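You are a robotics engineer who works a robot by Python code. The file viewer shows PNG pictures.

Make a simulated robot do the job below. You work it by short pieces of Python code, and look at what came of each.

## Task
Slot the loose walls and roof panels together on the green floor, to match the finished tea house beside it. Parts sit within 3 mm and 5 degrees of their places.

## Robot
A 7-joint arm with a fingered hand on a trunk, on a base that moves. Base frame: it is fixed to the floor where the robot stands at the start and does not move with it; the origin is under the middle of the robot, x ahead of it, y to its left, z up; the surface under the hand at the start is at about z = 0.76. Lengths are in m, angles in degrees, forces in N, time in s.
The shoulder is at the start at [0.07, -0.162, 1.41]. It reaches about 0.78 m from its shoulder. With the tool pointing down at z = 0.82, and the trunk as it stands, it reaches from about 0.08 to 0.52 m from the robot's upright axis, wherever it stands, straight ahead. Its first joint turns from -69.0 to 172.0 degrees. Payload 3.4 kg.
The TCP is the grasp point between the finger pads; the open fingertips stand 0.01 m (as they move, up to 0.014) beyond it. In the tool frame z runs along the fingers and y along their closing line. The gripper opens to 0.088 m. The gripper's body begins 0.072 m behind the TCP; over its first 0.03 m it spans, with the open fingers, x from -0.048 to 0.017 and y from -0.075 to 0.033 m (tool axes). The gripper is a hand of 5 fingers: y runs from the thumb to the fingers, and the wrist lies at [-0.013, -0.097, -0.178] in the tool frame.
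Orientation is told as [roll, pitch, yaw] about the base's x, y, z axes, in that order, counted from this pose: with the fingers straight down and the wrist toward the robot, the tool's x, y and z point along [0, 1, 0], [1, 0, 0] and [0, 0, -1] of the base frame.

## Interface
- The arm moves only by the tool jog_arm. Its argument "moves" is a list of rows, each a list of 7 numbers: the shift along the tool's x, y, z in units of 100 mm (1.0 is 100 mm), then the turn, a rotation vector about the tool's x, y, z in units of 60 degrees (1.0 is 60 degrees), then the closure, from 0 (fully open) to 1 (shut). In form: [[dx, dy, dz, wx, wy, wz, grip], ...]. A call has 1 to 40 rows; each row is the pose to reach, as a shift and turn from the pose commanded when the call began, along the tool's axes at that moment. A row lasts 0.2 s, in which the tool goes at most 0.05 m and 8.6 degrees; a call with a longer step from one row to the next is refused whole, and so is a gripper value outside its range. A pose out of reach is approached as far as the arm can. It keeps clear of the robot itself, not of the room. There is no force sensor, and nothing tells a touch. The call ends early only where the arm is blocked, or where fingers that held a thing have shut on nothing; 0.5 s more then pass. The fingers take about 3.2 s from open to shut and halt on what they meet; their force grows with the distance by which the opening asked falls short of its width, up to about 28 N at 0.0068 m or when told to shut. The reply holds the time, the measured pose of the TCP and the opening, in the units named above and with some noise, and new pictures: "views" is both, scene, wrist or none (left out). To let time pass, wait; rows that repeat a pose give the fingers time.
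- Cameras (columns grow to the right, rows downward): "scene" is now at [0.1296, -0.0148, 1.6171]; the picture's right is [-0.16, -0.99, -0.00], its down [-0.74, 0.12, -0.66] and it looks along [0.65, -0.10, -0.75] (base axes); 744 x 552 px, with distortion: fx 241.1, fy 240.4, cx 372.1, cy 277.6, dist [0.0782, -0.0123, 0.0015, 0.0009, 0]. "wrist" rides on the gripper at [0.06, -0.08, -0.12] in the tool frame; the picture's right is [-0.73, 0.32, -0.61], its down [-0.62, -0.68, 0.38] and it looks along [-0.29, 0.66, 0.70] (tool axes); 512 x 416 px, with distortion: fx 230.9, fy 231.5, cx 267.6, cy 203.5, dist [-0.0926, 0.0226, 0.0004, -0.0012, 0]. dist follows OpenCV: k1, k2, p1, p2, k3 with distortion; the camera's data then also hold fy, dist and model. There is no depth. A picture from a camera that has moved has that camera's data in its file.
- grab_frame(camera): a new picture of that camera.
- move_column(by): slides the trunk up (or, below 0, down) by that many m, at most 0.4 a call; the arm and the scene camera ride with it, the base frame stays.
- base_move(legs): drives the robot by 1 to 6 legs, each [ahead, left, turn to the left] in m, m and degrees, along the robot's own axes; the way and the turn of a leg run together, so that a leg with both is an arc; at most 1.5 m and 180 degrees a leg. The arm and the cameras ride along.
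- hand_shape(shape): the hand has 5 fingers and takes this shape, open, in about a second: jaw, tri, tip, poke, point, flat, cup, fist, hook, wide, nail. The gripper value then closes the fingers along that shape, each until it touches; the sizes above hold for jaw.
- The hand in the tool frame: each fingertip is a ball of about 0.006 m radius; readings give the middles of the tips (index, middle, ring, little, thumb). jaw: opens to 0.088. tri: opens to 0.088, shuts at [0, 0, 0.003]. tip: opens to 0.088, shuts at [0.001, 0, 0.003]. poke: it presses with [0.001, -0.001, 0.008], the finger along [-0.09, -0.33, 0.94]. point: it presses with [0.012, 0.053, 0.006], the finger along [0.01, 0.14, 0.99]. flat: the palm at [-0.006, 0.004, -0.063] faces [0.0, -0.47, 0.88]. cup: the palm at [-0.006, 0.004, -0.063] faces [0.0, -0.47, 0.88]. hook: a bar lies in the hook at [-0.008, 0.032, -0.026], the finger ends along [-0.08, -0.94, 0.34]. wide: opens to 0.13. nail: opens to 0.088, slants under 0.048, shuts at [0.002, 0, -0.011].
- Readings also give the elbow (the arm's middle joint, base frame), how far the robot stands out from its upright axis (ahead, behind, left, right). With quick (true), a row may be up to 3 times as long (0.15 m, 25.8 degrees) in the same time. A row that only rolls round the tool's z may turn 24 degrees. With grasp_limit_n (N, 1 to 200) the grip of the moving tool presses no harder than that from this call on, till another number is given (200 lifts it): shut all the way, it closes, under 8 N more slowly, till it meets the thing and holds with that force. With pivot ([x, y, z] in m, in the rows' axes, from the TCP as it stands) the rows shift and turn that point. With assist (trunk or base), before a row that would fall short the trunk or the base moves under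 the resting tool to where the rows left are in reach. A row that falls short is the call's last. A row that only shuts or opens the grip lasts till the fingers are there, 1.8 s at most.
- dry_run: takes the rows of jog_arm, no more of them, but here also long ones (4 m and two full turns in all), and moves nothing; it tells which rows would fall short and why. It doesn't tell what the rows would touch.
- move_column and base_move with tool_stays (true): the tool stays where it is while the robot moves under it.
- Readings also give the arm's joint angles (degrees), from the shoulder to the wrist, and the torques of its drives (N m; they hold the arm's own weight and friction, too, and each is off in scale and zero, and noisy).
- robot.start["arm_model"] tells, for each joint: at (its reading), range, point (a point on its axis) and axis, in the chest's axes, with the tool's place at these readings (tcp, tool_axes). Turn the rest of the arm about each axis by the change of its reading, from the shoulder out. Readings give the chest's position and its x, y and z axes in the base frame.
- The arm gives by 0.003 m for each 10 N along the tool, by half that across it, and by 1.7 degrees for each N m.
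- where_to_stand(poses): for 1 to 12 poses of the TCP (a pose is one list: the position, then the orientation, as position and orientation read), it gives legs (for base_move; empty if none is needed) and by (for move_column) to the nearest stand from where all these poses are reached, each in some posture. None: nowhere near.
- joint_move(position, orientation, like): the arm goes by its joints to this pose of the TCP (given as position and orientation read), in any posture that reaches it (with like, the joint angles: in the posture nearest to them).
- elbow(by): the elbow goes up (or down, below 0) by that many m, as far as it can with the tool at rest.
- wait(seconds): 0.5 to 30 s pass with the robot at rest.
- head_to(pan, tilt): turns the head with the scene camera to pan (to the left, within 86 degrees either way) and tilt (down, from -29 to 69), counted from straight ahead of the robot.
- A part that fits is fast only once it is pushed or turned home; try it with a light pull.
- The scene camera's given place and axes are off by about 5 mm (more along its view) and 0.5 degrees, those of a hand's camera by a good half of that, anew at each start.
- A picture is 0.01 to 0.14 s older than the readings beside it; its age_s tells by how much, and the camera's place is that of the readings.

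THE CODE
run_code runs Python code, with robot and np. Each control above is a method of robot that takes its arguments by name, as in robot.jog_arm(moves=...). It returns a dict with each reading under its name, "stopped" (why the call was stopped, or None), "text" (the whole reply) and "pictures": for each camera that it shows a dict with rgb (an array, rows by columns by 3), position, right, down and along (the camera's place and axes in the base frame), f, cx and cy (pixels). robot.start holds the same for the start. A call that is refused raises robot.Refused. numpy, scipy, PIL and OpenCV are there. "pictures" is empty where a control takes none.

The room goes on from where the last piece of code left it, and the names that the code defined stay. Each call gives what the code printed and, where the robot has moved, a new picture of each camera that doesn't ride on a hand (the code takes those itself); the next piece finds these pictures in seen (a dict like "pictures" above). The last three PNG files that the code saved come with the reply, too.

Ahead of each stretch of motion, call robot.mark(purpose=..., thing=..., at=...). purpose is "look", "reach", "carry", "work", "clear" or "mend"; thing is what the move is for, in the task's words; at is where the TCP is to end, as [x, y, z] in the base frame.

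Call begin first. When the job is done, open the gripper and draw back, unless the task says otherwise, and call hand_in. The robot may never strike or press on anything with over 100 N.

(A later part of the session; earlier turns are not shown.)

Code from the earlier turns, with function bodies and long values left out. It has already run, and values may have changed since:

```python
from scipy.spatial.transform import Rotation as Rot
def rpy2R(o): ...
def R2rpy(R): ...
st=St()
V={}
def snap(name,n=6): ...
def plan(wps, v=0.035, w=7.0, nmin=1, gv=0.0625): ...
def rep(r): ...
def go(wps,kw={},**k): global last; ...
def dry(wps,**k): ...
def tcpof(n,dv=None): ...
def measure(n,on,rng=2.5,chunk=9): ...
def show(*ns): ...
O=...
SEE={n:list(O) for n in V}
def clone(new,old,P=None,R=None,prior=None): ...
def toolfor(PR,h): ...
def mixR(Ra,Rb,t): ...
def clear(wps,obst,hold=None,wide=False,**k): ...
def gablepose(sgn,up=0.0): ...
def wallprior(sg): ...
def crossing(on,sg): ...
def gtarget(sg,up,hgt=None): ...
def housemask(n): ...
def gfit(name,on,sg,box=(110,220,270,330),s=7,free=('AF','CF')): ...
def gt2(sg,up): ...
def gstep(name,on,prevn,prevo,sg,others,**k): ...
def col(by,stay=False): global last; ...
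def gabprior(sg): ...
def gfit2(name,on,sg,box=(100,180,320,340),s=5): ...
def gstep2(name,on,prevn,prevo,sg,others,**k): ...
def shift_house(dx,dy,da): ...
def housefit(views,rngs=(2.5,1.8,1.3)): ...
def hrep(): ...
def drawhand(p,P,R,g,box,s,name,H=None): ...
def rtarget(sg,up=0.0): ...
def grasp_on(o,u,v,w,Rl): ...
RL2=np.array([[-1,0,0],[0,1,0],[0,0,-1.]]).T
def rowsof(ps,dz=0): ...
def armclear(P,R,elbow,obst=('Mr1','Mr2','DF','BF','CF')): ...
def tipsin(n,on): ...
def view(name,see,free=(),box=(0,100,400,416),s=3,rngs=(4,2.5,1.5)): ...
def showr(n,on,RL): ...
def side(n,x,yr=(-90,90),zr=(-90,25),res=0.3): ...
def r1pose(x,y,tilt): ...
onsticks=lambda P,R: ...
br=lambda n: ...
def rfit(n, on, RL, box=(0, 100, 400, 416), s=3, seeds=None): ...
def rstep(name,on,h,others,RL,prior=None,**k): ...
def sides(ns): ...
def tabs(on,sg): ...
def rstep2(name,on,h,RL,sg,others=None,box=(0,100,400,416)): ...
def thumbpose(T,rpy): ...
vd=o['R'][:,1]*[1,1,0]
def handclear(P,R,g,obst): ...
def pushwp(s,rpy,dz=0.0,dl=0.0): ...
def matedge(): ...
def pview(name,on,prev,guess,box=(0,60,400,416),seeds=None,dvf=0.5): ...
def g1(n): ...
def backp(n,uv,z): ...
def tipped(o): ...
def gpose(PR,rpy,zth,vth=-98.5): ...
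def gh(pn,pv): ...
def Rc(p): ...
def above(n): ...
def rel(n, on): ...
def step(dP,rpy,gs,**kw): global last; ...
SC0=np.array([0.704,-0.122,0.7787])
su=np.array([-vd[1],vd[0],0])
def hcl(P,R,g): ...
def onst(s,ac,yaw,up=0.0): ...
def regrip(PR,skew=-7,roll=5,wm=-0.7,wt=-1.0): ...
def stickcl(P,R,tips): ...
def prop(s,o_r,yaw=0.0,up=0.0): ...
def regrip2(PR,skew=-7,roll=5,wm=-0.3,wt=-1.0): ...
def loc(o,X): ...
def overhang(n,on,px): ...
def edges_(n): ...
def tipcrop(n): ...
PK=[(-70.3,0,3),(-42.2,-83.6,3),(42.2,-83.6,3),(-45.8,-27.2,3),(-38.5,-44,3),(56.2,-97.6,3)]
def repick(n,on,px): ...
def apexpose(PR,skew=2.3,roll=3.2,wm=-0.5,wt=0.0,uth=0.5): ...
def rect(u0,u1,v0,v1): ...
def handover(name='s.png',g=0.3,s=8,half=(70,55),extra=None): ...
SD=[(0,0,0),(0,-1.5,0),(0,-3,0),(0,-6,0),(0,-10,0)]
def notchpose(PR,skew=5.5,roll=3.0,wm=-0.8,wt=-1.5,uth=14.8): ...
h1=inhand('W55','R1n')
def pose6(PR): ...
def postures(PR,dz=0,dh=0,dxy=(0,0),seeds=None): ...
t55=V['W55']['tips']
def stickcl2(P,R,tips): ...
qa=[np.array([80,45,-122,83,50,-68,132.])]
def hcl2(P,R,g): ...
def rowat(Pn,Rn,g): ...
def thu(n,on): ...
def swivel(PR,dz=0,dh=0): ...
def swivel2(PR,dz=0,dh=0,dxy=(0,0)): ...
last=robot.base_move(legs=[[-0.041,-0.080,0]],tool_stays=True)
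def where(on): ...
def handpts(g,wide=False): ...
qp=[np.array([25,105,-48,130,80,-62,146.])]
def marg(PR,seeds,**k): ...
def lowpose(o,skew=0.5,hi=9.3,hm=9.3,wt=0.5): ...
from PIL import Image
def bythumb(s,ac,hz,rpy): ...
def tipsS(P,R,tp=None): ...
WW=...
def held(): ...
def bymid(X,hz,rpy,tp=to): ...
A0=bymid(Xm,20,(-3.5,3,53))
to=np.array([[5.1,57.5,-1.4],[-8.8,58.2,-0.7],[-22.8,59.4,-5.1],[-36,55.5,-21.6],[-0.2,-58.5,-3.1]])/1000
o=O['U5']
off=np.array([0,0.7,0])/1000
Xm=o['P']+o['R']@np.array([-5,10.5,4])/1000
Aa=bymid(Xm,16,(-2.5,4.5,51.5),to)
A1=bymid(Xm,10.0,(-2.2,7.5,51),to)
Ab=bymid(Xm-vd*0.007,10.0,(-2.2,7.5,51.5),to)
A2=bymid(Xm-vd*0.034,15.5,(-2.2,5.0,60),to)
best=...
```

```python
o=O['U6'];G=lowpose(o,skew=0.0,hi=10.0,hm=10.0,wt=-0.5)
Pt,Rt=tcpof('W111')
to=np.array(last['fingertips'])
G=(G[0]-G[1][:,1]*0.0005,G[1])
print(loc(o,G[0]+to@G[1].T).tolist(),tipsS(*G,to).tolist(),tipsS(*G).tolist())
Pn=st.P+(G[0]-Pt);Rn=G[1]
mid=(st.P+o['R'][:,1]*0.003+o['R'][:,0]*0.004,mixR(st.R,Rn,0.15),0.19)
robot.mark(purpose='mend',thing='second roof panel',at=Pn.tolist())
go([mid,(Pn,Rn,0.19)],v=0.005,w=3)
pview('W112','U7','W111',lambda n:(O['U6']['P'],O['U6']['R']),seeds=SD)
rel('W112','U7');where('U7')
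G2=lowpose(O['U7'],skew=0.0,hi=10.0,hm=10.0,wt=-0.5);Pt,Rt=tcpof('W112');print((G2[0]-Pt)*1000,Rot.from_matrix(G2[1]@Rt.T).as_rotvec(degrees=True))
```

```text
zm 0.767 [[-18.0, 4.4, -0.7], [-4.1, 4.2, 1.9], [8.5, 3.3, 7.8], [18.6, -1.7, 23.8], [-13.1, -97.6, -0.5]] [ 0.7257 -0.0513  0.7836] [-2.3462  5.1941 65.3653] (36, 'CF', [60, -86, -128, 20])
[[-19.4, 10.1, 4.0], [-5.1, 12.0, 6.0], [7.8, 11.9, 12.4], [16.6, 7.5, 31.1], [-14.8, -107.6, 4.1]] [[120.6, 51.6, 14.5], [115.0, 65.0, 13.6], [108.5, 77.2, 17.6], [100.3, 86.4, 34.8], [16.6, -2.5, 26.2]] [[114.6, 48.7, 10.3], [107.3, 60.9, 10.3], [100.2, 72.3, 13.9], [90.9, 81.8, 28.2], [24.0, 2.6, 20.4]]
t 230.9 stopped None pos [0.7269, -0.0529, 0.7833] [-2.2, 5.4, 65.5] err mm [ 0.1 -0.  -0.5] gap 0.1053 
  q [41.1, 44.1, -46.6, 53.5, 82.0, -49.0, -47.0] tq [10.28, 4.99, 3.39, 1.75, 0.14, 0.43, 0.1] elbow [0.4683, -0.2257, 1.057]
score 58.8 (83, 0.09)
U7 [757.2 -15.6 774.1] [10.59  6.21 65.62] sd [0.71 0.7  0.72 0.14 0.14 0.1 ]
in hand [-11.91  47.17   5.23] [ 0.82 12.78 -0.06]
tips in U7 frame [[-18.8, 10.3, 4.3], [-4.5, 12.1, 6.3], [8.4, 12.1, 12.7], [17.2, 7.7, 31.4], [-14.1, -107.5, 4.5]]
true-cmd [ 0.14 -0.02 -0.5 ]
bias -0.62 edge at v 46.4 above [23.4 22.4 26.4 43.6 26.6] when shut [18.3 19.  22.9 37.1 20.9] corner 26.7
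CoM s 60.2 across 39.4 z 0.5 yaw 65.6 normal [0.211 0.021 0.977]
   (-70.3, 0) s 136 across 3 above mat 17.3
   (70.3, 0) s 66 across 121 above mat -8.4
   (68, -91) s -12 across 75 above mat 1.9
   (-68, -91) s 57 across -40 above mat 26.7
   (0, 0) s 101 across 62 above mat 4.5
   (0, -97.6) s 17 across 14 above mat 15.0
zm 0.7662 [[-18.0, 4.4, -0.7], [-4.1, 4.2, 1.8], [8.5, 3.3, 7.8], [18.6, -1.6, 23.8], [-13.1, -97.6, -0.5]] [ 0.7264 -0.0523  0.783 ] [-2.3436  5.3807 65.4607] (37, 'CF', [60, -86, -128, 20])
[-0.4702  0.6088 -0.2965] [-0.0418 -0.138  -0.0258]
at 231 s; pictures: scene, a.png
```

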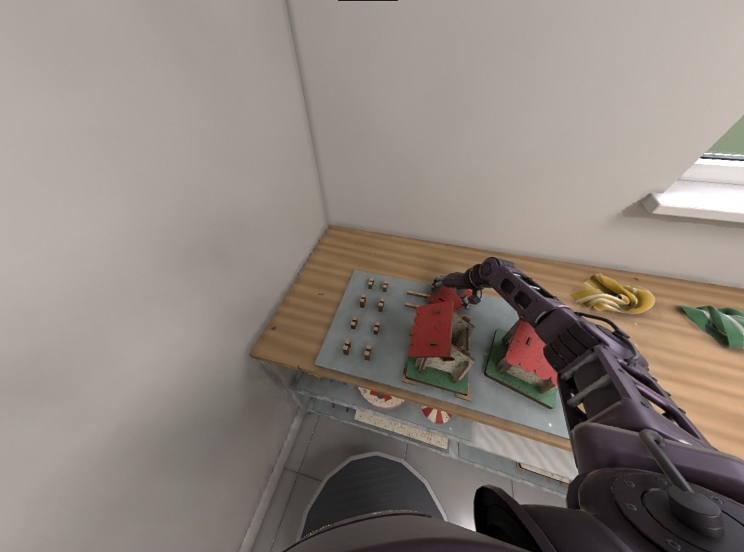

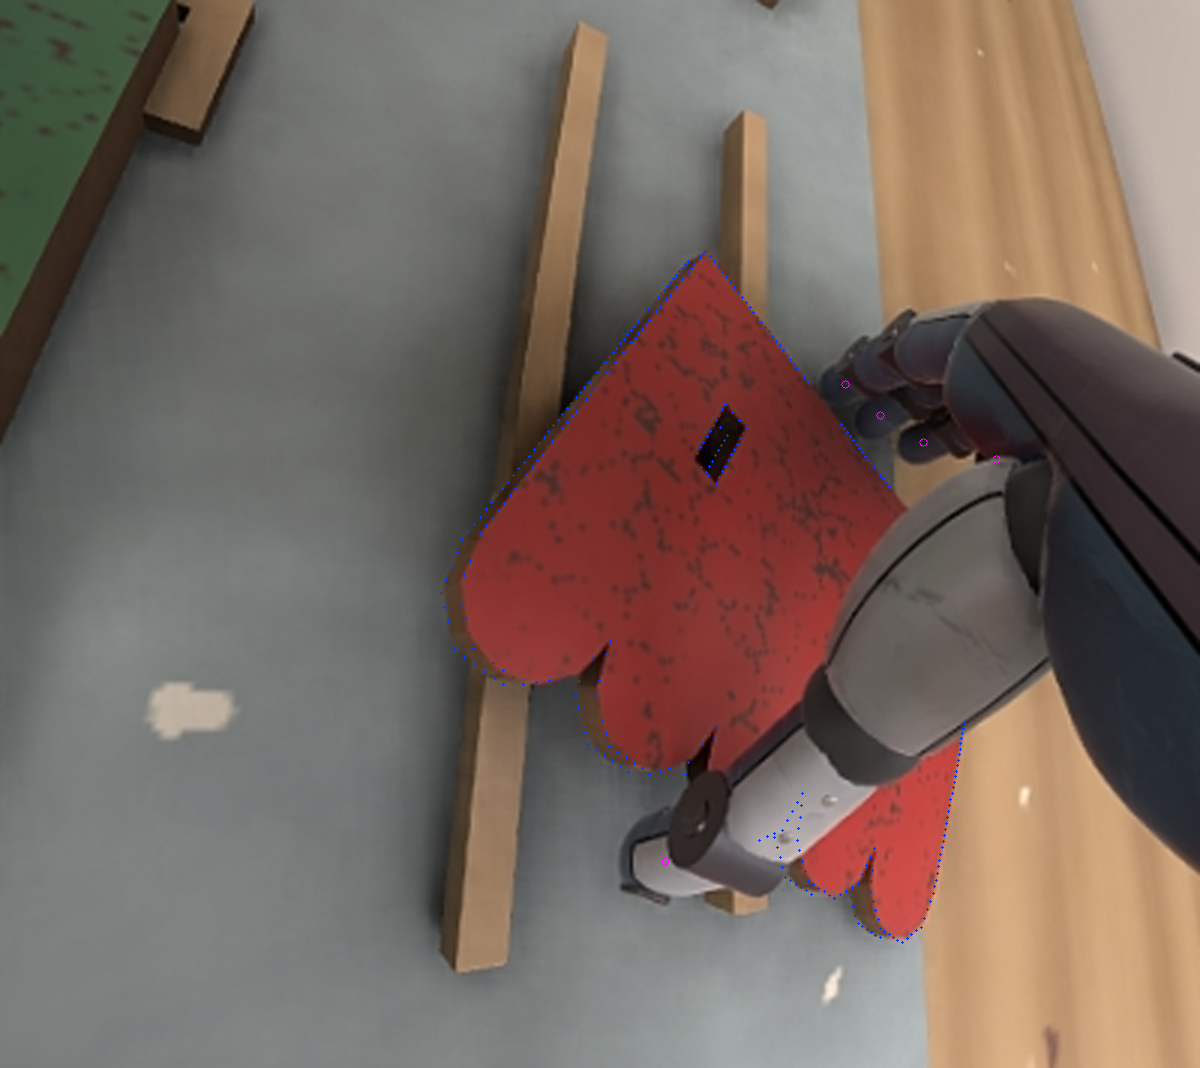

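```python
off=Pt-st.P+[0,0,0.0005]
t0_=tipsS(Pt+[0,0,0.0005],Rt);print(t0_.tolist())
s0_,a0_=t0_[4,:2]
WW=[bythumb(s0_,a0_-12,21,(-2.3,3.9,65.5)),bythumb(s0_-1,a0_-12.5,21,(-2.3,-0.8,67)),bythumb(13,-2,20.5,(-2.3,-1.2,85)),bythumb(5,7.5,20,(-2.3,-1.4,103.5)),bythumb(5.5,7.5,16.5,(-2.5,-0.8,103.5))]
for P,R in WW: print(P,R2rpy(R),tipsS(P,R).tolist(),hcl2(P,R,0.285))
wp=[(P-off,R,0.36) for P,R in WW]
txt=robot.dry_run(moves=plan([(p,r,0.19) for p,r,g in wp],v=0.004,w=3.2)[0])['text'];print(txt)
assert 'every row' in txt
robot.mark(purpose='mend',thing='second roof panel',at=wp[-1][0].tolist())
step([0,0,0],None,[0.285]+[0.36]*7,grasp_limit_n=3)
pics=[]
if held():
    r=go(wp,kw=dict(views='wrist'),v=0.004,w=3.2);pics.append(r['pictures']['wrist']['rgb']);print(last['fingertips'])
    if held(): step([0,0,0],None,[0.19])
if pics: Image.fromarray(np.hstack(pics).astype('uint8')).resize((900*len(pics),731),Image.LANCZOS).save('w.png')
```

```text
[[113.4, 49.8, 10.3], [106.1, 62.1, 10.3], [99.1, 73.5, 13.8], [89.8, 83.0, 28.1], [22.7, 4.0, 20.7]]
[ 0.715  -0.0539  0.7854] [-2.3  3.9 65.5] [[113.6, 37.9, 13.3], [106.4, 50.2, 13.2], [99.2, 61.6, 16.8], [89.6, 70.9, 31.0], [22.7, -8.0, 21.0]] (25, 'CF', [60, -86, -128, 20])
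[ 0.7134 -0.0544  0.7896] [-2.3 -0.8 67. ] [[114.0, 35.2, 21.6], [107.1, 47.6, 21.6], [100.0, 59.1, 25.1], [89.6, 68.1, 39.0], [21.7, -8.5, 21.0]] (23, 'CF', [60, -86, -128, 20])
[ 0.7052 -0.0587  0.7895] [-2.3 -1.2 85. ] [[114.3, 11.0, 21.8], [111.6, 25.0, 21.8], [108.3, 38.1, 25.3], [101.1, 49.8, 39.1], [13.0, -2.0, 20.5]] (34, 'Mr2', [60, -86, -128, 20])
[ 0.6991 -0.067   0.7891] [ -2.3  -1.4 103.5] [[105.2, -12.3, 21.7], [107.0, 1.8, 21.6], [108.1, 15.3, 25.2], [105.0, 28.7, 39.0], [5.0, 7.5, 20.0]] (12, 'Mr2', [60, -86, -128, 20])
[ 0.6991 -0.0665  0.7851] [ -2.5  -0.8 103.5] [[105.7, -12.3, 17.1], [107.5, 1.8, 17.1], [108.6, 15.2, 20.7], [105.6, 28.6, 34.6], [5.5, 7.5, 16.5]] (13, 'Mr2', [60, -86, -128, 20])
every row is in reach
fingertips at the last pose, as now bent (base frame): [[0.68, -0.011, 0.788], [0.693, -0.007, 0.787], [0.707, -0.004, 0.791], [0.72, -0.004, 0.808], [0.712, -0.124, 0.788]]
t 233.3 stopped None pos [0.7269, -0.0527, 0.7833] [-2.2, 5.4, 65.5] err mm [ 0.1  0.2 -0.5] gap 0.0933 
  q [41.1, 44.0, -46.7, 53.5, 81.9, -49.0, -46.9] tq [9.83, 5.65, 3.15, 1.76, 0.15, 0.15, 0.08] elbow [0.4683, -0.2257, 1.057]
[[0.005, 0.0507, 0.0017], [-0.009, 0.0489, 0.0042], [-0.0228, 0.0476, 0.0001], [-0.0359, 0.0433, -0.0141], [-0.0003, -0.0523, 0.0]]
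t 237.2 stopped None pos [0.6989, -0.0668, 0.7845] [-2.3, -0.7, 103.5] err mm [-0.  -0.3 -0.6] gap 0.0901 
  q [46.9, 38.2, -41.3, 30.9, 97.1, -73.5, -103.3] tq [10.58, 4.89, 1.92, 1.46, 0.12, 0.01, 0.03] elbow [0.4867, -0.1921, 1.0602]
[[0.0033, 0.0495, 0.0021], [-0.0076, 0.0475, 0.0028], [-0.0228, 0.0476, 0.0001], [-0.0359, 0.0433, -0.0141], [-0.0003, -0.0523, 0.0]]
t 238.4 stopped None pos [0.6978, -0.0648, 0.7828] [-2.2, -0.5, 103.4] err mm [-1.1  1.7 -2.3] gap 0.1017 
  q [46.9, 38.1, -41.4, 31.0, 97.0, -73.4, -103.2] tq [11.71, 5.06, 2.35, 2.12, 0.44, -0.13, 0.07] elbow [0.4867, -0.1921, 1.0602]
[[0.0045, 0.0575, -0.0009], [-0.0084, 0.0593, -0.0025], [-0.0233, 0.0594, -0.0049], [-0.0367, 0.0554, -0.0219], [-0.0004, -0.0585, -0.0028]]
at 238 s; pictures: scene, w.png
```

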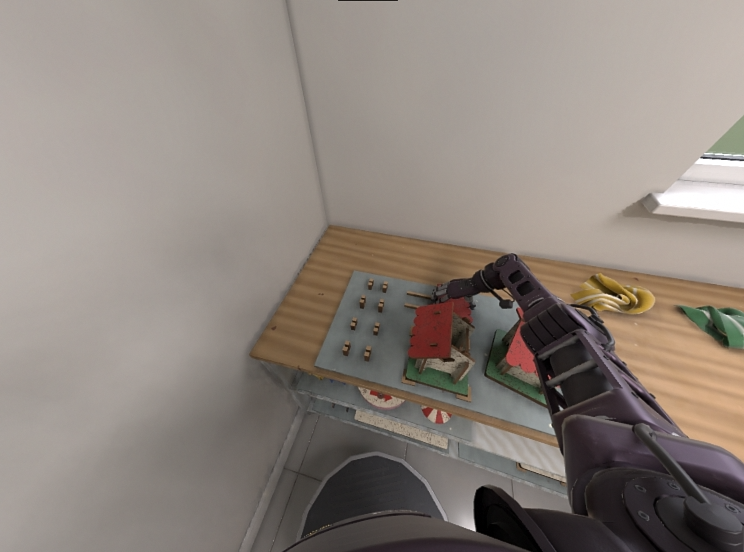

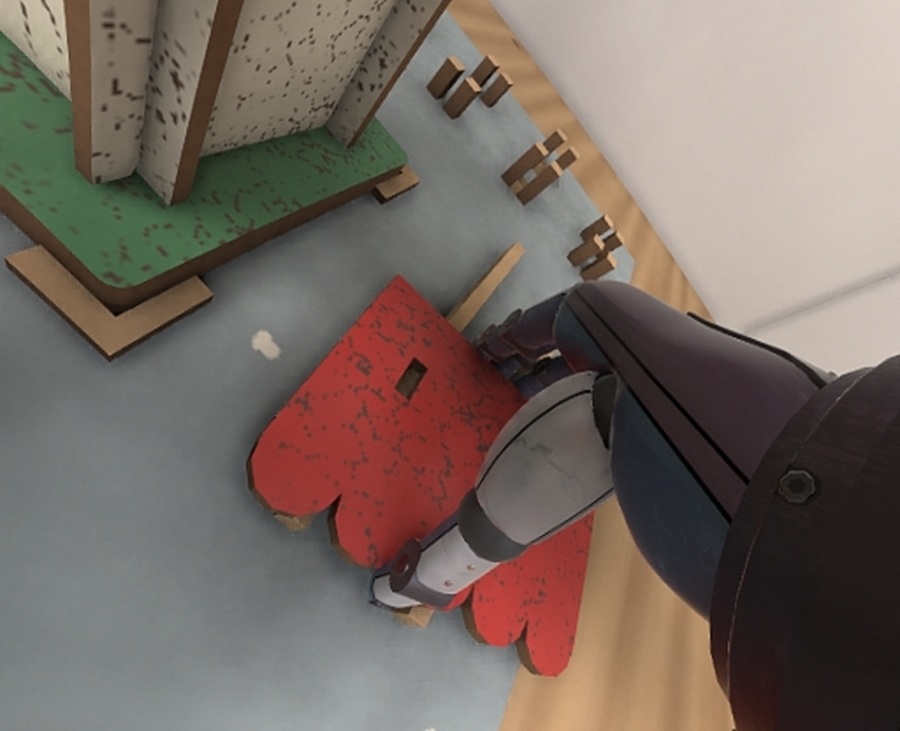

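```python
pview('W113','U8','W112',lambda n:onst(56,13,103),seeds=[(a,0,b) for a in(-3,0,3) for b in(-3,0,3)])
where('U8');print(tipsS(*tcpof('W113'),np.array(last['fingertips'])))
```

```text
score 52.0 (71, 0.12)
U8 [702.9 -19.6 780.3] [  0.09   0.08 102.02] sd [0.71 0.7  0.72 0.17 0.13 0.11]
in hand [-15.29  42.82   3.48] [0.6  2.29 1.37]
tips in U8 frame [[-20.3, 14.2, 3.7], [-7.5, 16.2, 5.9], [7.3, 16.7, 8.9], [20.1, 12.8, 26.3], [-12.7, -101.7, 4.7]]
true-cmd [-1.12  1.65 -2.31]
CoM s 55.1 across 13.8 z 1.7 yaw 102.0 normal [0.001 0.002 1.   ]
   (-70.3, 0) s 94 across -62 above mat 10.7
   (70.3, 0) s 110 across 78 above mat 10.4
   (68, -91) s 20 across 86 above mat 10.6
   (-68, -91) s 4 across -49 above mat 10.8
   (0, 0) s 102 across 8 above mat 10.6
   (0, -97.6) s 5 across 20 above mat 10.7
[[113.8 -13.6  17.3]
 [117.4  -1.2  19.4]
 [119.6  13.5  22.4]
 [117.3  26.7  39.9]
 [ -0.4   7.6  18.4]]
at 238 s; pictures: a.png
```

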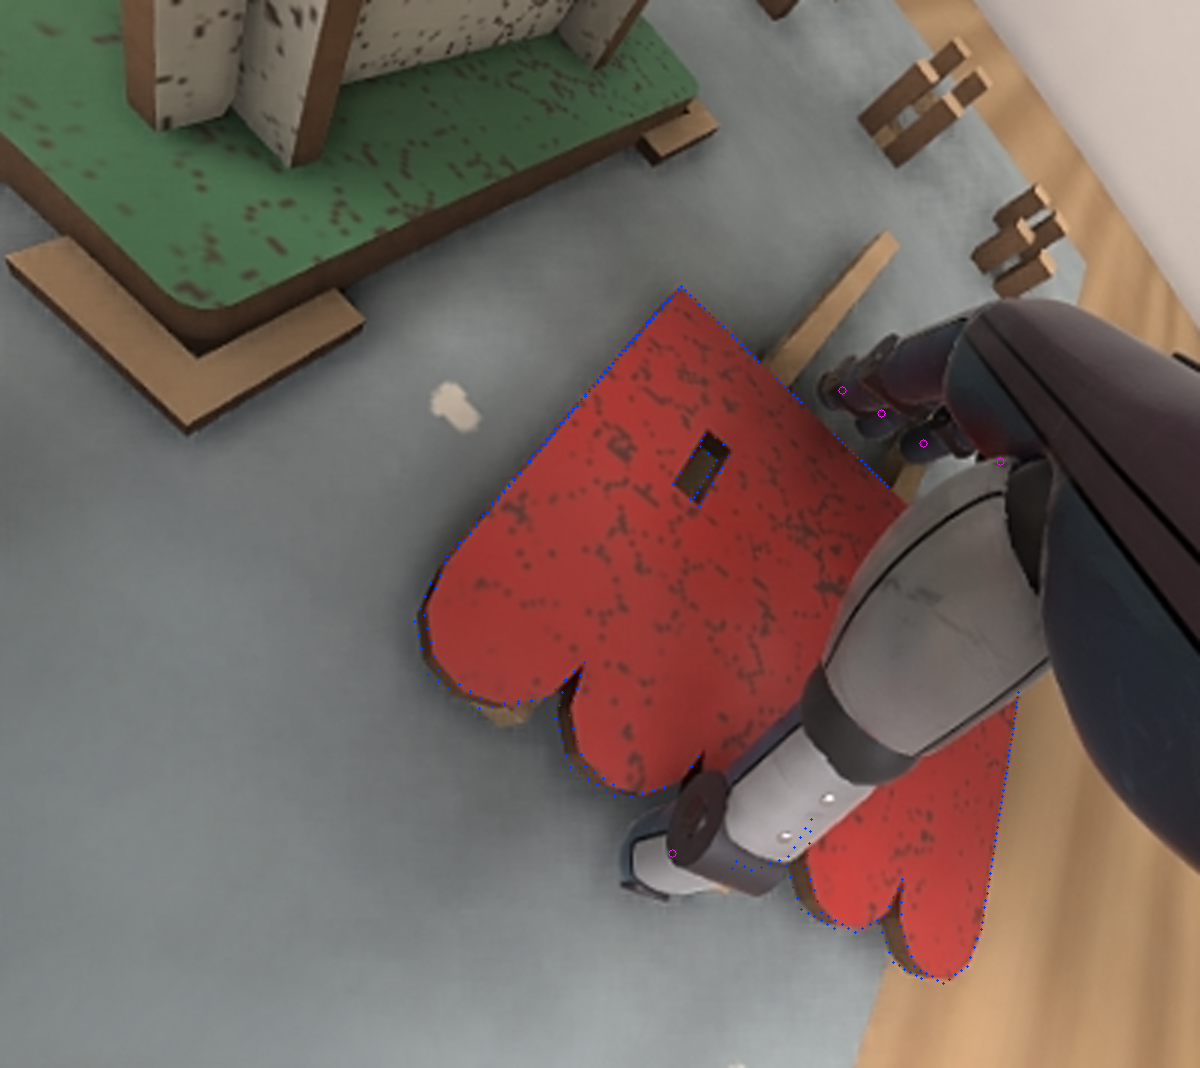

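```python
CH=np.array(last['chest position']);CA=np.array(last['chest axes']).T
print(CH,qa,qp)
PTr=toolfor(rtarget(1),h1);PH=toolfor(rtarget(1,0.03),h1)
for yaw in (102,110):
    Gr=toolfor(onst(33,14,yaw),h1);print(yaw,Gr[0],R2rpy(Gr[1]),hcl2(*Gr,0.17),tipsS(*Gr,t55).tolist())
    for dxy,dh in(((0,0),0),((0,0.05),0),((0,0.10),0),((0.02,0.10),0),((0.02,0.05),0),((0,0.1),15),((0,0.05),15),((0,0.0),15),((0,0.0),30)):
        print('  ',dxy,dh,[(dz,marg(Gr,qa,dz=dz,dh=dh,dxy=dxy),marg(PH,qp,dz=dz,dh=dh,dxy=dxy)) for dz in(0,0.03,0.06)])
```

```text
[ 0.0853 -0.0338  1.22  ] [array([  80.,   45., -122.,   83.,   50.,  -68.,  132.])] [array([ 25., 105., -48., 130.,  80., -62., 146.])]
102 [ 0.7175 -0.0871  0.7802] [  1.752   -0.7278 -71.0282] (43, 'R1F', [-13, -97, -178, 43]) [[-14.6, 33.7, 11.8], [-20.4, 21.0, 12.0], [-17.0, 5.7, 13.2], [-18.0, -7.4, 27.0], [85.1, 3.6, 13.2]]
   (0, 0) 0 [(0, (10, 29), (3, 171)), (0.03, (12, 28), (7, 171)), (0.06, (15, 26), (9, 171))]
   (0, 0.05) 0 [(0, (11, 30), (13, 171)), (0.03, (14, 30), (14, 171)), (0.06, (17, 29), (16, 171))]
   (0, 0.1) 0 [(0, (13, 30), (16, 171)), (0.03, (16, 31), (18, 171)), (0.06, (19, 31), (21, 171))]
   (0.02, 0.1) 0 [(0, (12, 33), (12, 171)), (0.03, (14, 34), (14, 171)), (0.06, (17, 34), (17, 171))]
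   (0.02, 0.05) 0 [(0, (10, 34), (9, 171)), (0.03, (12, 34), (11, 171)), (0.06, (15, 33), (13, 171))]
   (0, 0.1) 15 [(0, (15, 34), (15, 171)), (0.03, (18, 35), (17, 171)), (0.06, (22, 36), (20, 171))]
   (0, 0.05) 15 [(0, (12, 34), (10, 171)), (0.03, (16, 35), (13, 171)), (0.06, (19, 36), (15, 171))]
   (0, 0.0) 15 [(0, (11, 35), (8, 171)), (0.03, (14, 35), (8, 171)), (0.06, (17, 35), (6, 171))]
   (0, 0.0) 30 [(0, (14, 37), (8, 171)), (0.03, (17, 39), (10, 171)), (0.06, (21, 39), (13, 171))]
110 [ 0.7173 -0.0868  0.7802] [  1.752   -0.7278 -63.0282] (30, 'R1F', [-13, -97, -178, 43]) [[-11.4, 40.1, 11.8], [-18.9, 28.4, 12.0], [-17.6, 12.7, 13.2], [-20.5, -0.1, 27.0], [83.1, -3.5, 13.2]]
   (0, 0) 0 [(0, (12, 21), (3, 171)), (0.03, (14, 21), (7, 171)), (0.06, (17, 20), (9, 171))]
   (0, 0.05) 0 [(0, (13, 22), (13, 171)), (0.03, (15, 22), (14, 171)), (0.06, (18, 21), (16, 171))]
   (0, 0.1) 0 [(0, (15, 21), (16, 171)), (0.03, (18, 22), (18, 171)), (0.06, (21, 22), (21, 171))]
   (0.02, 0.1) 0 [(0, (13, 23), (12, 171)), (0.03, (16, 24), (14, 171)), (0.06, (19, 24), (17, 171))]
   (0.02, 0.05) 0 [(0, (11, 24), (9, 171)), (0.03, (14, 24), (11, 171)), (0.06, (16, 24), (13, 171))]
   (0, 0.1) 15 [(0, (17, 24), (15, 171)), (0.03, (20, 25), (17, 171)), (0.06, (24, 26), (20, 171))]
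   (0, 0.05) 15 [(0, (14, 25), (10, 171)), (0.03, (17, 25), (13, 171)), (0.06, (20, 26), (15, 171))]
   (0, 0.0) 15 [(0, (12, 25), (8, 171)), (0.03, (15, 25), (8, 171)), (0.06, (18, 25), (6, 171))]
   (0, 0.0) 30 [(0, (15, 27), (8, 171)), (0.03, (19, 28), (10, 171)), (0.06, (22, 28), (13, 171))]
at 238 s; pictures: none, as the robot has not moved
```

```python
to=np.array(last['fingertips']);off=np.array([-0.5,0.5,-0.8])/1000
def bymid2(s,ac,hz,rpy): return bymid(SC0+su*s/1000+vd*ac/1000,hz,rpy,to)
B1=bymid2(109,1.0,17.5,(-1.5,3.5,99.5));B2=bymid2(85.5,1.5,17,(-1.5,11.5,98.5));B3=bymid2(90,1.5,30,(-1.5,9,98.5))
B4=(np.array([0.705,-0.075,0.85]),rpy2R([0,4,80]));B5=(np.array([0.71,-0.08,0.875]),rpy2R([0,0,10]))
for B in(B1,B2,B3,B4,B5): print(B[0],tipsS(*B,to).tolist(),hcl2(*B,0.19),armclear(*B,last['elbow']))
wp=[(B1[0]-off,B1[1],0.19,0.005),(B2[0]-off,B2[1],0.19,0.004),(B3[0]-off,B3[1],0.19,0.008),(*B4,0.18),(*B5,0.17)]
dry(wp,v=0.025,w=7)
clear(wp,['Mr1','Mr2','R1F','DF','CF'],wide=True,v=0.025,w=7)
```

```text
[ 0.6966 -0.0733  0.7851] [[106.1, -11.7, 15.7], [109.0, 1.0, 17.5], [110.4, 15.8, 20.3], [108.4, 28.9, 37.8], [-8.8, 1.8, 24.8]] (18, 'Mr2', [60, -86, -128, 20]) (32, 'Mr2')
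[ 0.6981 -0.096   0.7929] [[82.6, -11.2, 15.5], [85.5, 1.5, 17.0], [87.0, 16.3, 19.7], [87.3, 29.2, 37.5], [-30.2, 0.1, 40.6]] (18, 'Mr2', [60, -86, -128, 20]) (41, 'Mr2')
[ 0.6978 -0.0918  0.8033] [[87.2, -11.2, 28.4], [90.0, 1.5, 30.0], [91.4, 16.3, 32.7], [90.9, 29.3, 50.5], [-26.6, 0.2, 48.5]] (20, 'Mr2', [60, -86, -128, 20]) (45, 'Mr2')
[ 0.705 -0.075  0.85 ] [[103.3, 16.0, 80.2], [101.8, 29.0, 81.7], [98.1, 43.4, 84.0], [91.9, 55.6, 101.3], [-9.5, -9.6, 90.2]] (54, 'Mr2', [60, -86, -128, 20]) (66, 'Mr1')
[ 0.71  -0.08   0.875] [[50.6, 66.7, 109.2], [37.8, 69.6, 110.8], [23.0, 70.9, 113.2], [9.3, 68.1, 130.2], [36.0, -48.5, 111.1]] (45, 'R1F', [60, -86, -128, 20]) (86, 'Mr1')
28 every row is in reach
fingertips at the last pose, as now bent (base frame): [[0.765, -0.065, 0.875], [0.769, -0.078, 0.876], [0.772, -0.092, 0.879], [0.771, -0.106, 0.896], [0.651, -0.09, 0.877]]
clearance hand/part: 15Mr2 17Mr2 18Mr2 18Mr2 18Mr2 18Mr2 18Mr2 17Mr2 18Mr2 18Mr2 19Mr2 21Mr2 32Mr2 46Mr2 54Mr2 58Mr2 65Mr2 68DF 65DF 61R1F 56R1F 51R1F 48R1F 46R1F 45R1F 44R1F 44R1F 45R1F
at 238 s; pictures: scene
```

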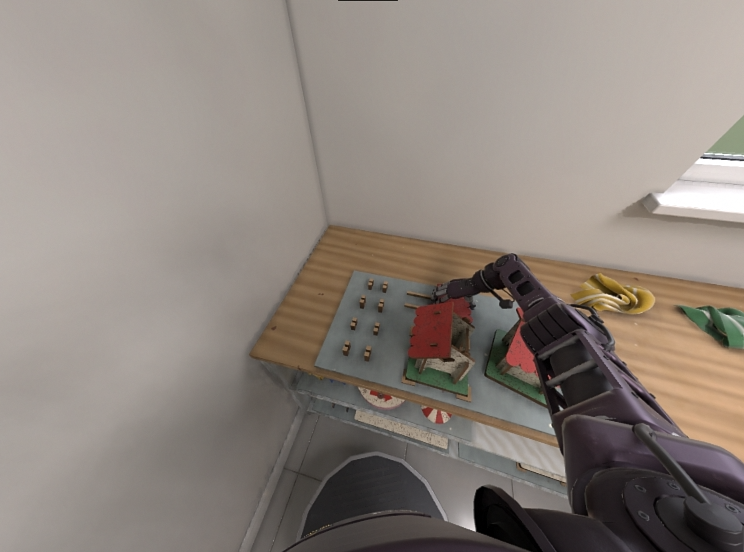

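```python
robot.mark(purpose='mend',thing='second roof panel',at=B2[0].tolist())
go(wp[:2],w=3)
pview('W114','U9','W113',lambda n:onst(33,14,103),seeds=[(a,0,b) for a in(-3,0,3) for b in(-3,0,3)])
where('U9');print(tipsS(*tcpof('W114'),np.array(last['fingertips'])))
```

```text
t 240.4 stopped None pos [0.6983, -0.0948, 0.7928] [-1.3, 11.7, 98.3] err mm [-0.3  1.7 -0.9] gap 0.1062 
  q [43.6, 45.7, -46.2, 49.6, 87.7, -68.8, -82.1] tq [10.61, 5.99, 3.56, 1.56, 0.33, 0.02, 0.01] elbow [0.4757, -0.2329, 1.069]
score 34.5 (44, 0.1)
U9 [706.8 -40.3 781.5] [  0.22  -0.01 105.44] sd [0.72 0.7  0.75 0.32 0.14 0.12]
in hand [-16.28  53.9    0.77] [-11.76   0.78  -7.01]
tips in U9 frame [[-20.8, 7.2, 1.8], [-7.2, 6.9, 1.9], [7.6, 5.7, 4.6], [20.4, 3.6, 22.4], [-29.9, -106.4, 27.1]]
true-cmd [-0.34  1.66 -0.86]
CoM s 34.5 across 18.7 z 2.8 yaw 105.4 normal [0.004 0.001 1.   ]
   (-70.3, 0) s 69 across -59 above mat 12.0
   (70.3, 0) s 94 across 79 above mat 11.5
   (68, -91) s 4 across 93 above mat 11.5
   (-68, -91) s -21 across -41 above mat 12.0
   (0, 0) s 81 across 10 above mat 11.7
   (0, -97.6) s -15 across 28 above mat 11.7
[[ 84.5 -11.5  16.7]
 [ 86.6   2.   16.7]
 [ 88.   16.8  19.4]
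 [ 88.3  29.8  37.1]
 [-28.9  -0.3  42. ]]
at 240 s; pictures: scene, a.png
```

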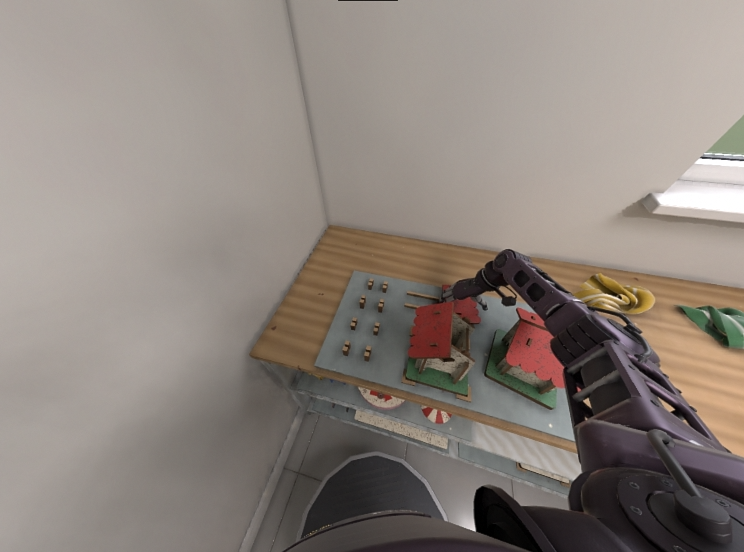

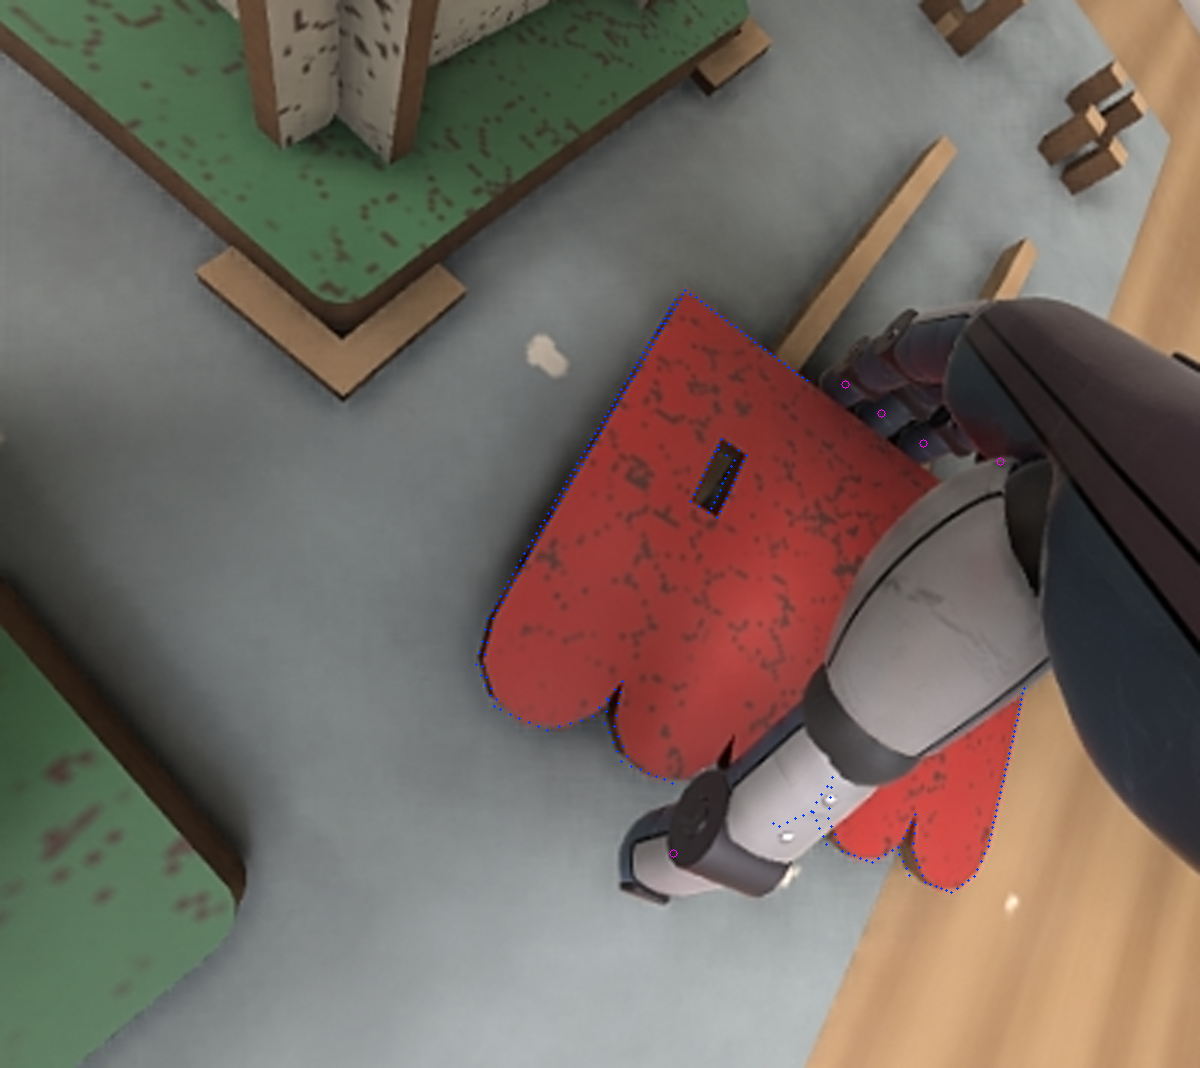

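```python
Gr=toolfor((O['U9']['P'],O['U9']['R']),h1);print(Gr[0],R2rpy(Gr[1]),hcl2(*Gr,0.17),tipsS(*Gr,t55).tolist())
robot.mark(purpose='reach',thing='second roof panel',at=Gr[0].tolist())
go(wp[2:],v=0.025,w=7)
CH=np.array(last['chest position']);CA=np.array(last['chest axes']).T
for dxy,dh in(((0,0.08),0),((0,0.10),0),((0,0.1),10),((-0.01,0.1),10)):
    print('  ',dxy,dh,[(dz,postures(Gr,seeds=qa,dz=dz,dh=dh,dxy=dxy),marg(PH,qp,dz=dz,dh=dh,dxy=dxy)) for dz in(0.03,0.06,0.08)])
```

```text
[ 0.7219 -0.0851  0.7799] [  1.5376  -0.6953 -67.5825] (42, 'R1F', [-13, -97, -178, 43]) [[-11.9, 41.2, 11.5], [-18.5, 28.8, 11.7], [-15.9, 13.3, 13.0], [-17.7, 0.4, 26.8], [85.8, 5.2, 12.9]]
t 243.8 stopped None pos [0.7105, -0.0804, 0.8729] [0.1, -0.1, 10.0] err mm [ 0.5 -0.4 -2.1] gap 0.1076 
  q [30.8, 58.5, -40.8, 95.5, 34.2, -62.1, 52.4] tq [8.16, 6.6, 4.92, 2.3, -0.43, 0.32, 0.09] elbow [0.4429, -0.306, 1.0788]
   (0, 0.08) 0 [(0.03, [(16, array([  66.,   40., -117.,   53.,   61.,  -65.,  134.]), array([ 0.51, -0.11,  1.14]), 30)], (17, 171)), (0.06, [(19, array([  59.,   36., -111.,   42.,   60.,  -62.,  130.]), array([ 0.5 , -0.09,  1.14]), 29)], (20, 171)), (0.08, [(22, array([  55.,   31., -106.,   31.,   59.,  -59.,  125.]), array([ 0.48, -0.07,  1.13]), 29)], (20, 171))]
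   (0, 0.1) 0 [(0.03, [(17, array([  65.,   43., -115.,   54.,   60.,  -64.,  133.]), array([ 0.51, -0.1 ,  1.14]), 30)], (18, 171)), (0.06, [(20, array([  59.,   38., -110.,   43.,   59.,  -61.,  129.]), array([ 0.5 , -0.08,  1.14]), 30)], (21, 171)), (0.08, [(23, array([  54.,   34., -106.,   33.,   59.,  -58.,  125.]), array([ 0.48, -0.06,  1.13]), 30)], (22, 171))]
   (0, 0.1) 10 [(0.03, [(18, array([  61.,   57., -112.,   61.,   58.,  -63.,  137.]), array([ 0.52, -0.1 ,  1.15]), 33)], (17, 171)), (0.06, [(22, array([  55.,   52., -108.,   52.,   58.,  -59.,  135.]), array([ 0.51, -0.08,  1.15]), 34)], (20, 171)), (0.08, [(24, array([  51.,   48., -105.,   45.,   59.,  -57.,  132.]), array([ 0.51, -0.07,  1.15]), 34)], (20, 171))]
   (-0.01, 0.1) 10 [(0.03, [(19, array([  60.,   56., -111.,   57.,   60.,  -62.,  134.]), array([ 0.51, -0.09,  1.14]), 32)], (19, 171)), (0.06, [(23, array([  54.,   51., -107.,   47.,   60.,  -58.,  132.]), array([ 0.5 , -0.08,  1.15]), 33)], (22, 171)), (0.08, [(26, array([  50.,   46., -104.,   38.,   61.,  -55.,  128.]), array([ 0.49, -0.06,  1.14]), 33)], (21, 171))]
at 244 s; pictures: scene
```

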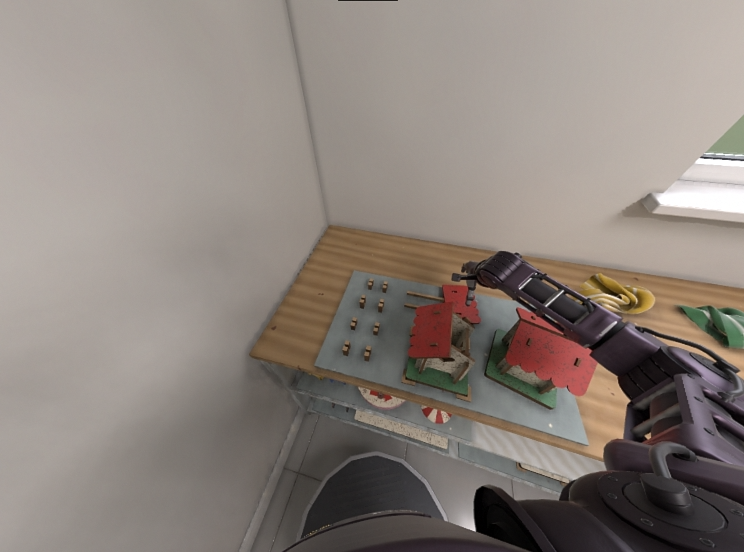

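```python
r=robot.base_move(legs=[[0.045,0.0835,0]],tool_stays=True);last=r;rep(r);print(r['robot x, y, heading'])
if r['stopped']: print(r['text'])
col(0.06,True)
CH=np.array(last['chest position']);CA=np.array(last['chest axes']).T
wp=[(Gr[0]+[-0.003,0,0.07],mixR(st.R,Gr[1],0.7),0.17),(Gr[0]+[0,0,0.016],Gr[1],0.17,0.015)]
dry(wp);clear(wp,['Mr1','Mr2','R1F','DF','CF'],wide=True)
```

```text
t 246.6 stopped None pos [0.711, -0.0817, 0.8747] [0.0, 0.0, 10.1] err mm [ 1.  -1.7 -0.3] gap 0.1076 
  q [21.1, 72.2, -37.8, 93.9, 44.4, -47.6, 47.8] tq [6.4, 9.12, 5.15, 1.42, -0.36, 0.3, 0.08] elbow [0.4185, -0.2648, 1.1239]
[0.0844, 0.0603, 29.3]
t 248.1 stopped None pos [0.7109, -0.083, 0.8729] [0.0, 0.0, 10.1] err mm [ 0.9 -3.  -2.1] gap 0.1076 
  q [19.1, 65.7, -39.8, 85.5, 39.2, -41.4, 47.4] tq [6.44, 9.82, 4.93, 1.59, -0.25, 0.33, 0.1] elbow [0.4182, -0.2489, 1.1484]
[-0.766, 0.174] [0.0838, 0.0604, 1.2776]
12 every row is in reach
fingertips at the last pose, as now bent (base frame): [[0.75, -0.139, 0.799], [0.738, -0.146, 0.797], [0.725, -0.151, 0.8], [0.71, -0.151, 0.816], [0.7, -0.031, 0.798]]
clearance hand/part: 48R1F 52R1F 58R1F 62R1F 59R1F 55R1F 52R1F 52R1F 50R1F 48R1F 47R1F 48R1F
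at 248 s; pictures: scene
```

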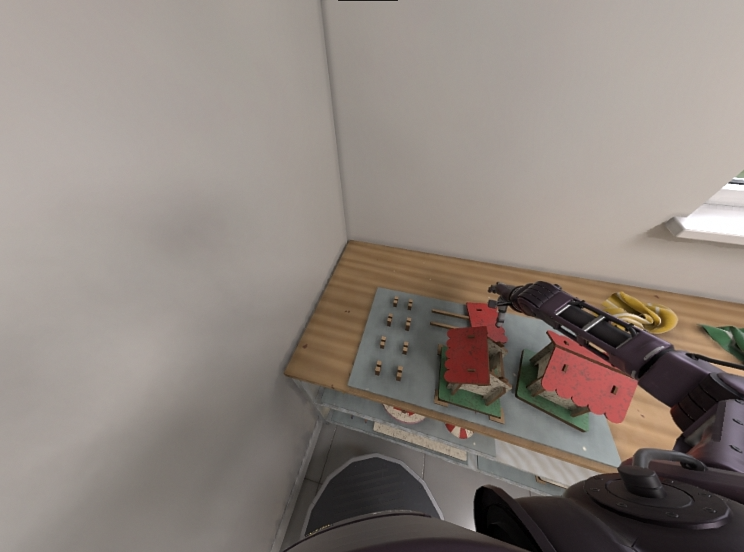

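```python
go(wp,v=0.025,w=7)
print(armclear(*Gr,last['elbow'],obst=('Mr1','Mr2','R1F','DF')),last['fingertips'])
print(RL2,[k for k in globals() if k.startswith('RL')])
snap('W115');n='W115';V[n]['sg']=[0.7]*3+[0.09]*3;V[n]['mask']=housemask(n);SEE[n]=['U10'];V[n]['dv']=V['W62']['dv']*0.5
clone('U10','R2',O['U9']['P'],O['U9']['R']);RLr=np.diag([1.,-1,-1])
rfit(n,'U10',RLr,box=(0,60,400,416));where('U10')
```

```text
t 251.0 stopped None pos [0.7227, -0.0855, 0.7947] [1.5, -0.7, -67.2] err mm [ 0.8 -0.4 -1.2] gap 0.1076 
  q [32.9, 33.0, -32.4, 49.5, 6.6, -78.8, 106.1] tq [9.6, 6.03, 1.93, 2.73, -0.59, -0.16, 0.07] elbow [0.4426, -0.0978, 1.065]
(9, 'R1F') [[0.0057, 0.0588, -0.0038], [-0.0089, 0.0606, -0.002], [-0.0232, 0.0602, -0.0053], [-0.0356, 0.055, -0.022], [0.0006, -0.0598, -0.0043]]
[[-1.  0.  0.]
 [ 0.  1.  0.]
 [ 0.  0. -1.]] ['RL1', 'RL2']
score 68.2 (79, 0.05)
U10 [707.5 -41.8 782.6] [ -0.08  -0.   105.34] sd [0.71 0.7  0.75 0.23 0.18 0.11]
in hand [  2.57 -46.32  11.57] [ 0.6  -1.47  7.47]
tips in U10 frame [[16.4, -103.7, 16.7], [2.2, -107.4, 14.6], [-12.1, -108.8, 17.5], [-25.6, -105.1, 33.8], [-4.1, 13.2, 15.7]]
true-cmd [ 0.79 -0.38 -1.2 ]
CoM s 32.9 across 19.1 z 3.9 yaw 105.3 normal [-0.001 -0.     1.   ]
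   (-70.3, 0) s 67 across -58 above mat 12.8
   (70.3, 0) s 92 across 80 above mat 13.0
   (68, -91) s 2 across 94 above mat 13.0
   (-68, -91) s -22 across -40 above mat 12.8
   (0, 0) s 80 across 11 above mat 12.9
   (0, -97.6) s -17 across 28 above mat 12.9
at 251 s; pictures: scene, a.png
```

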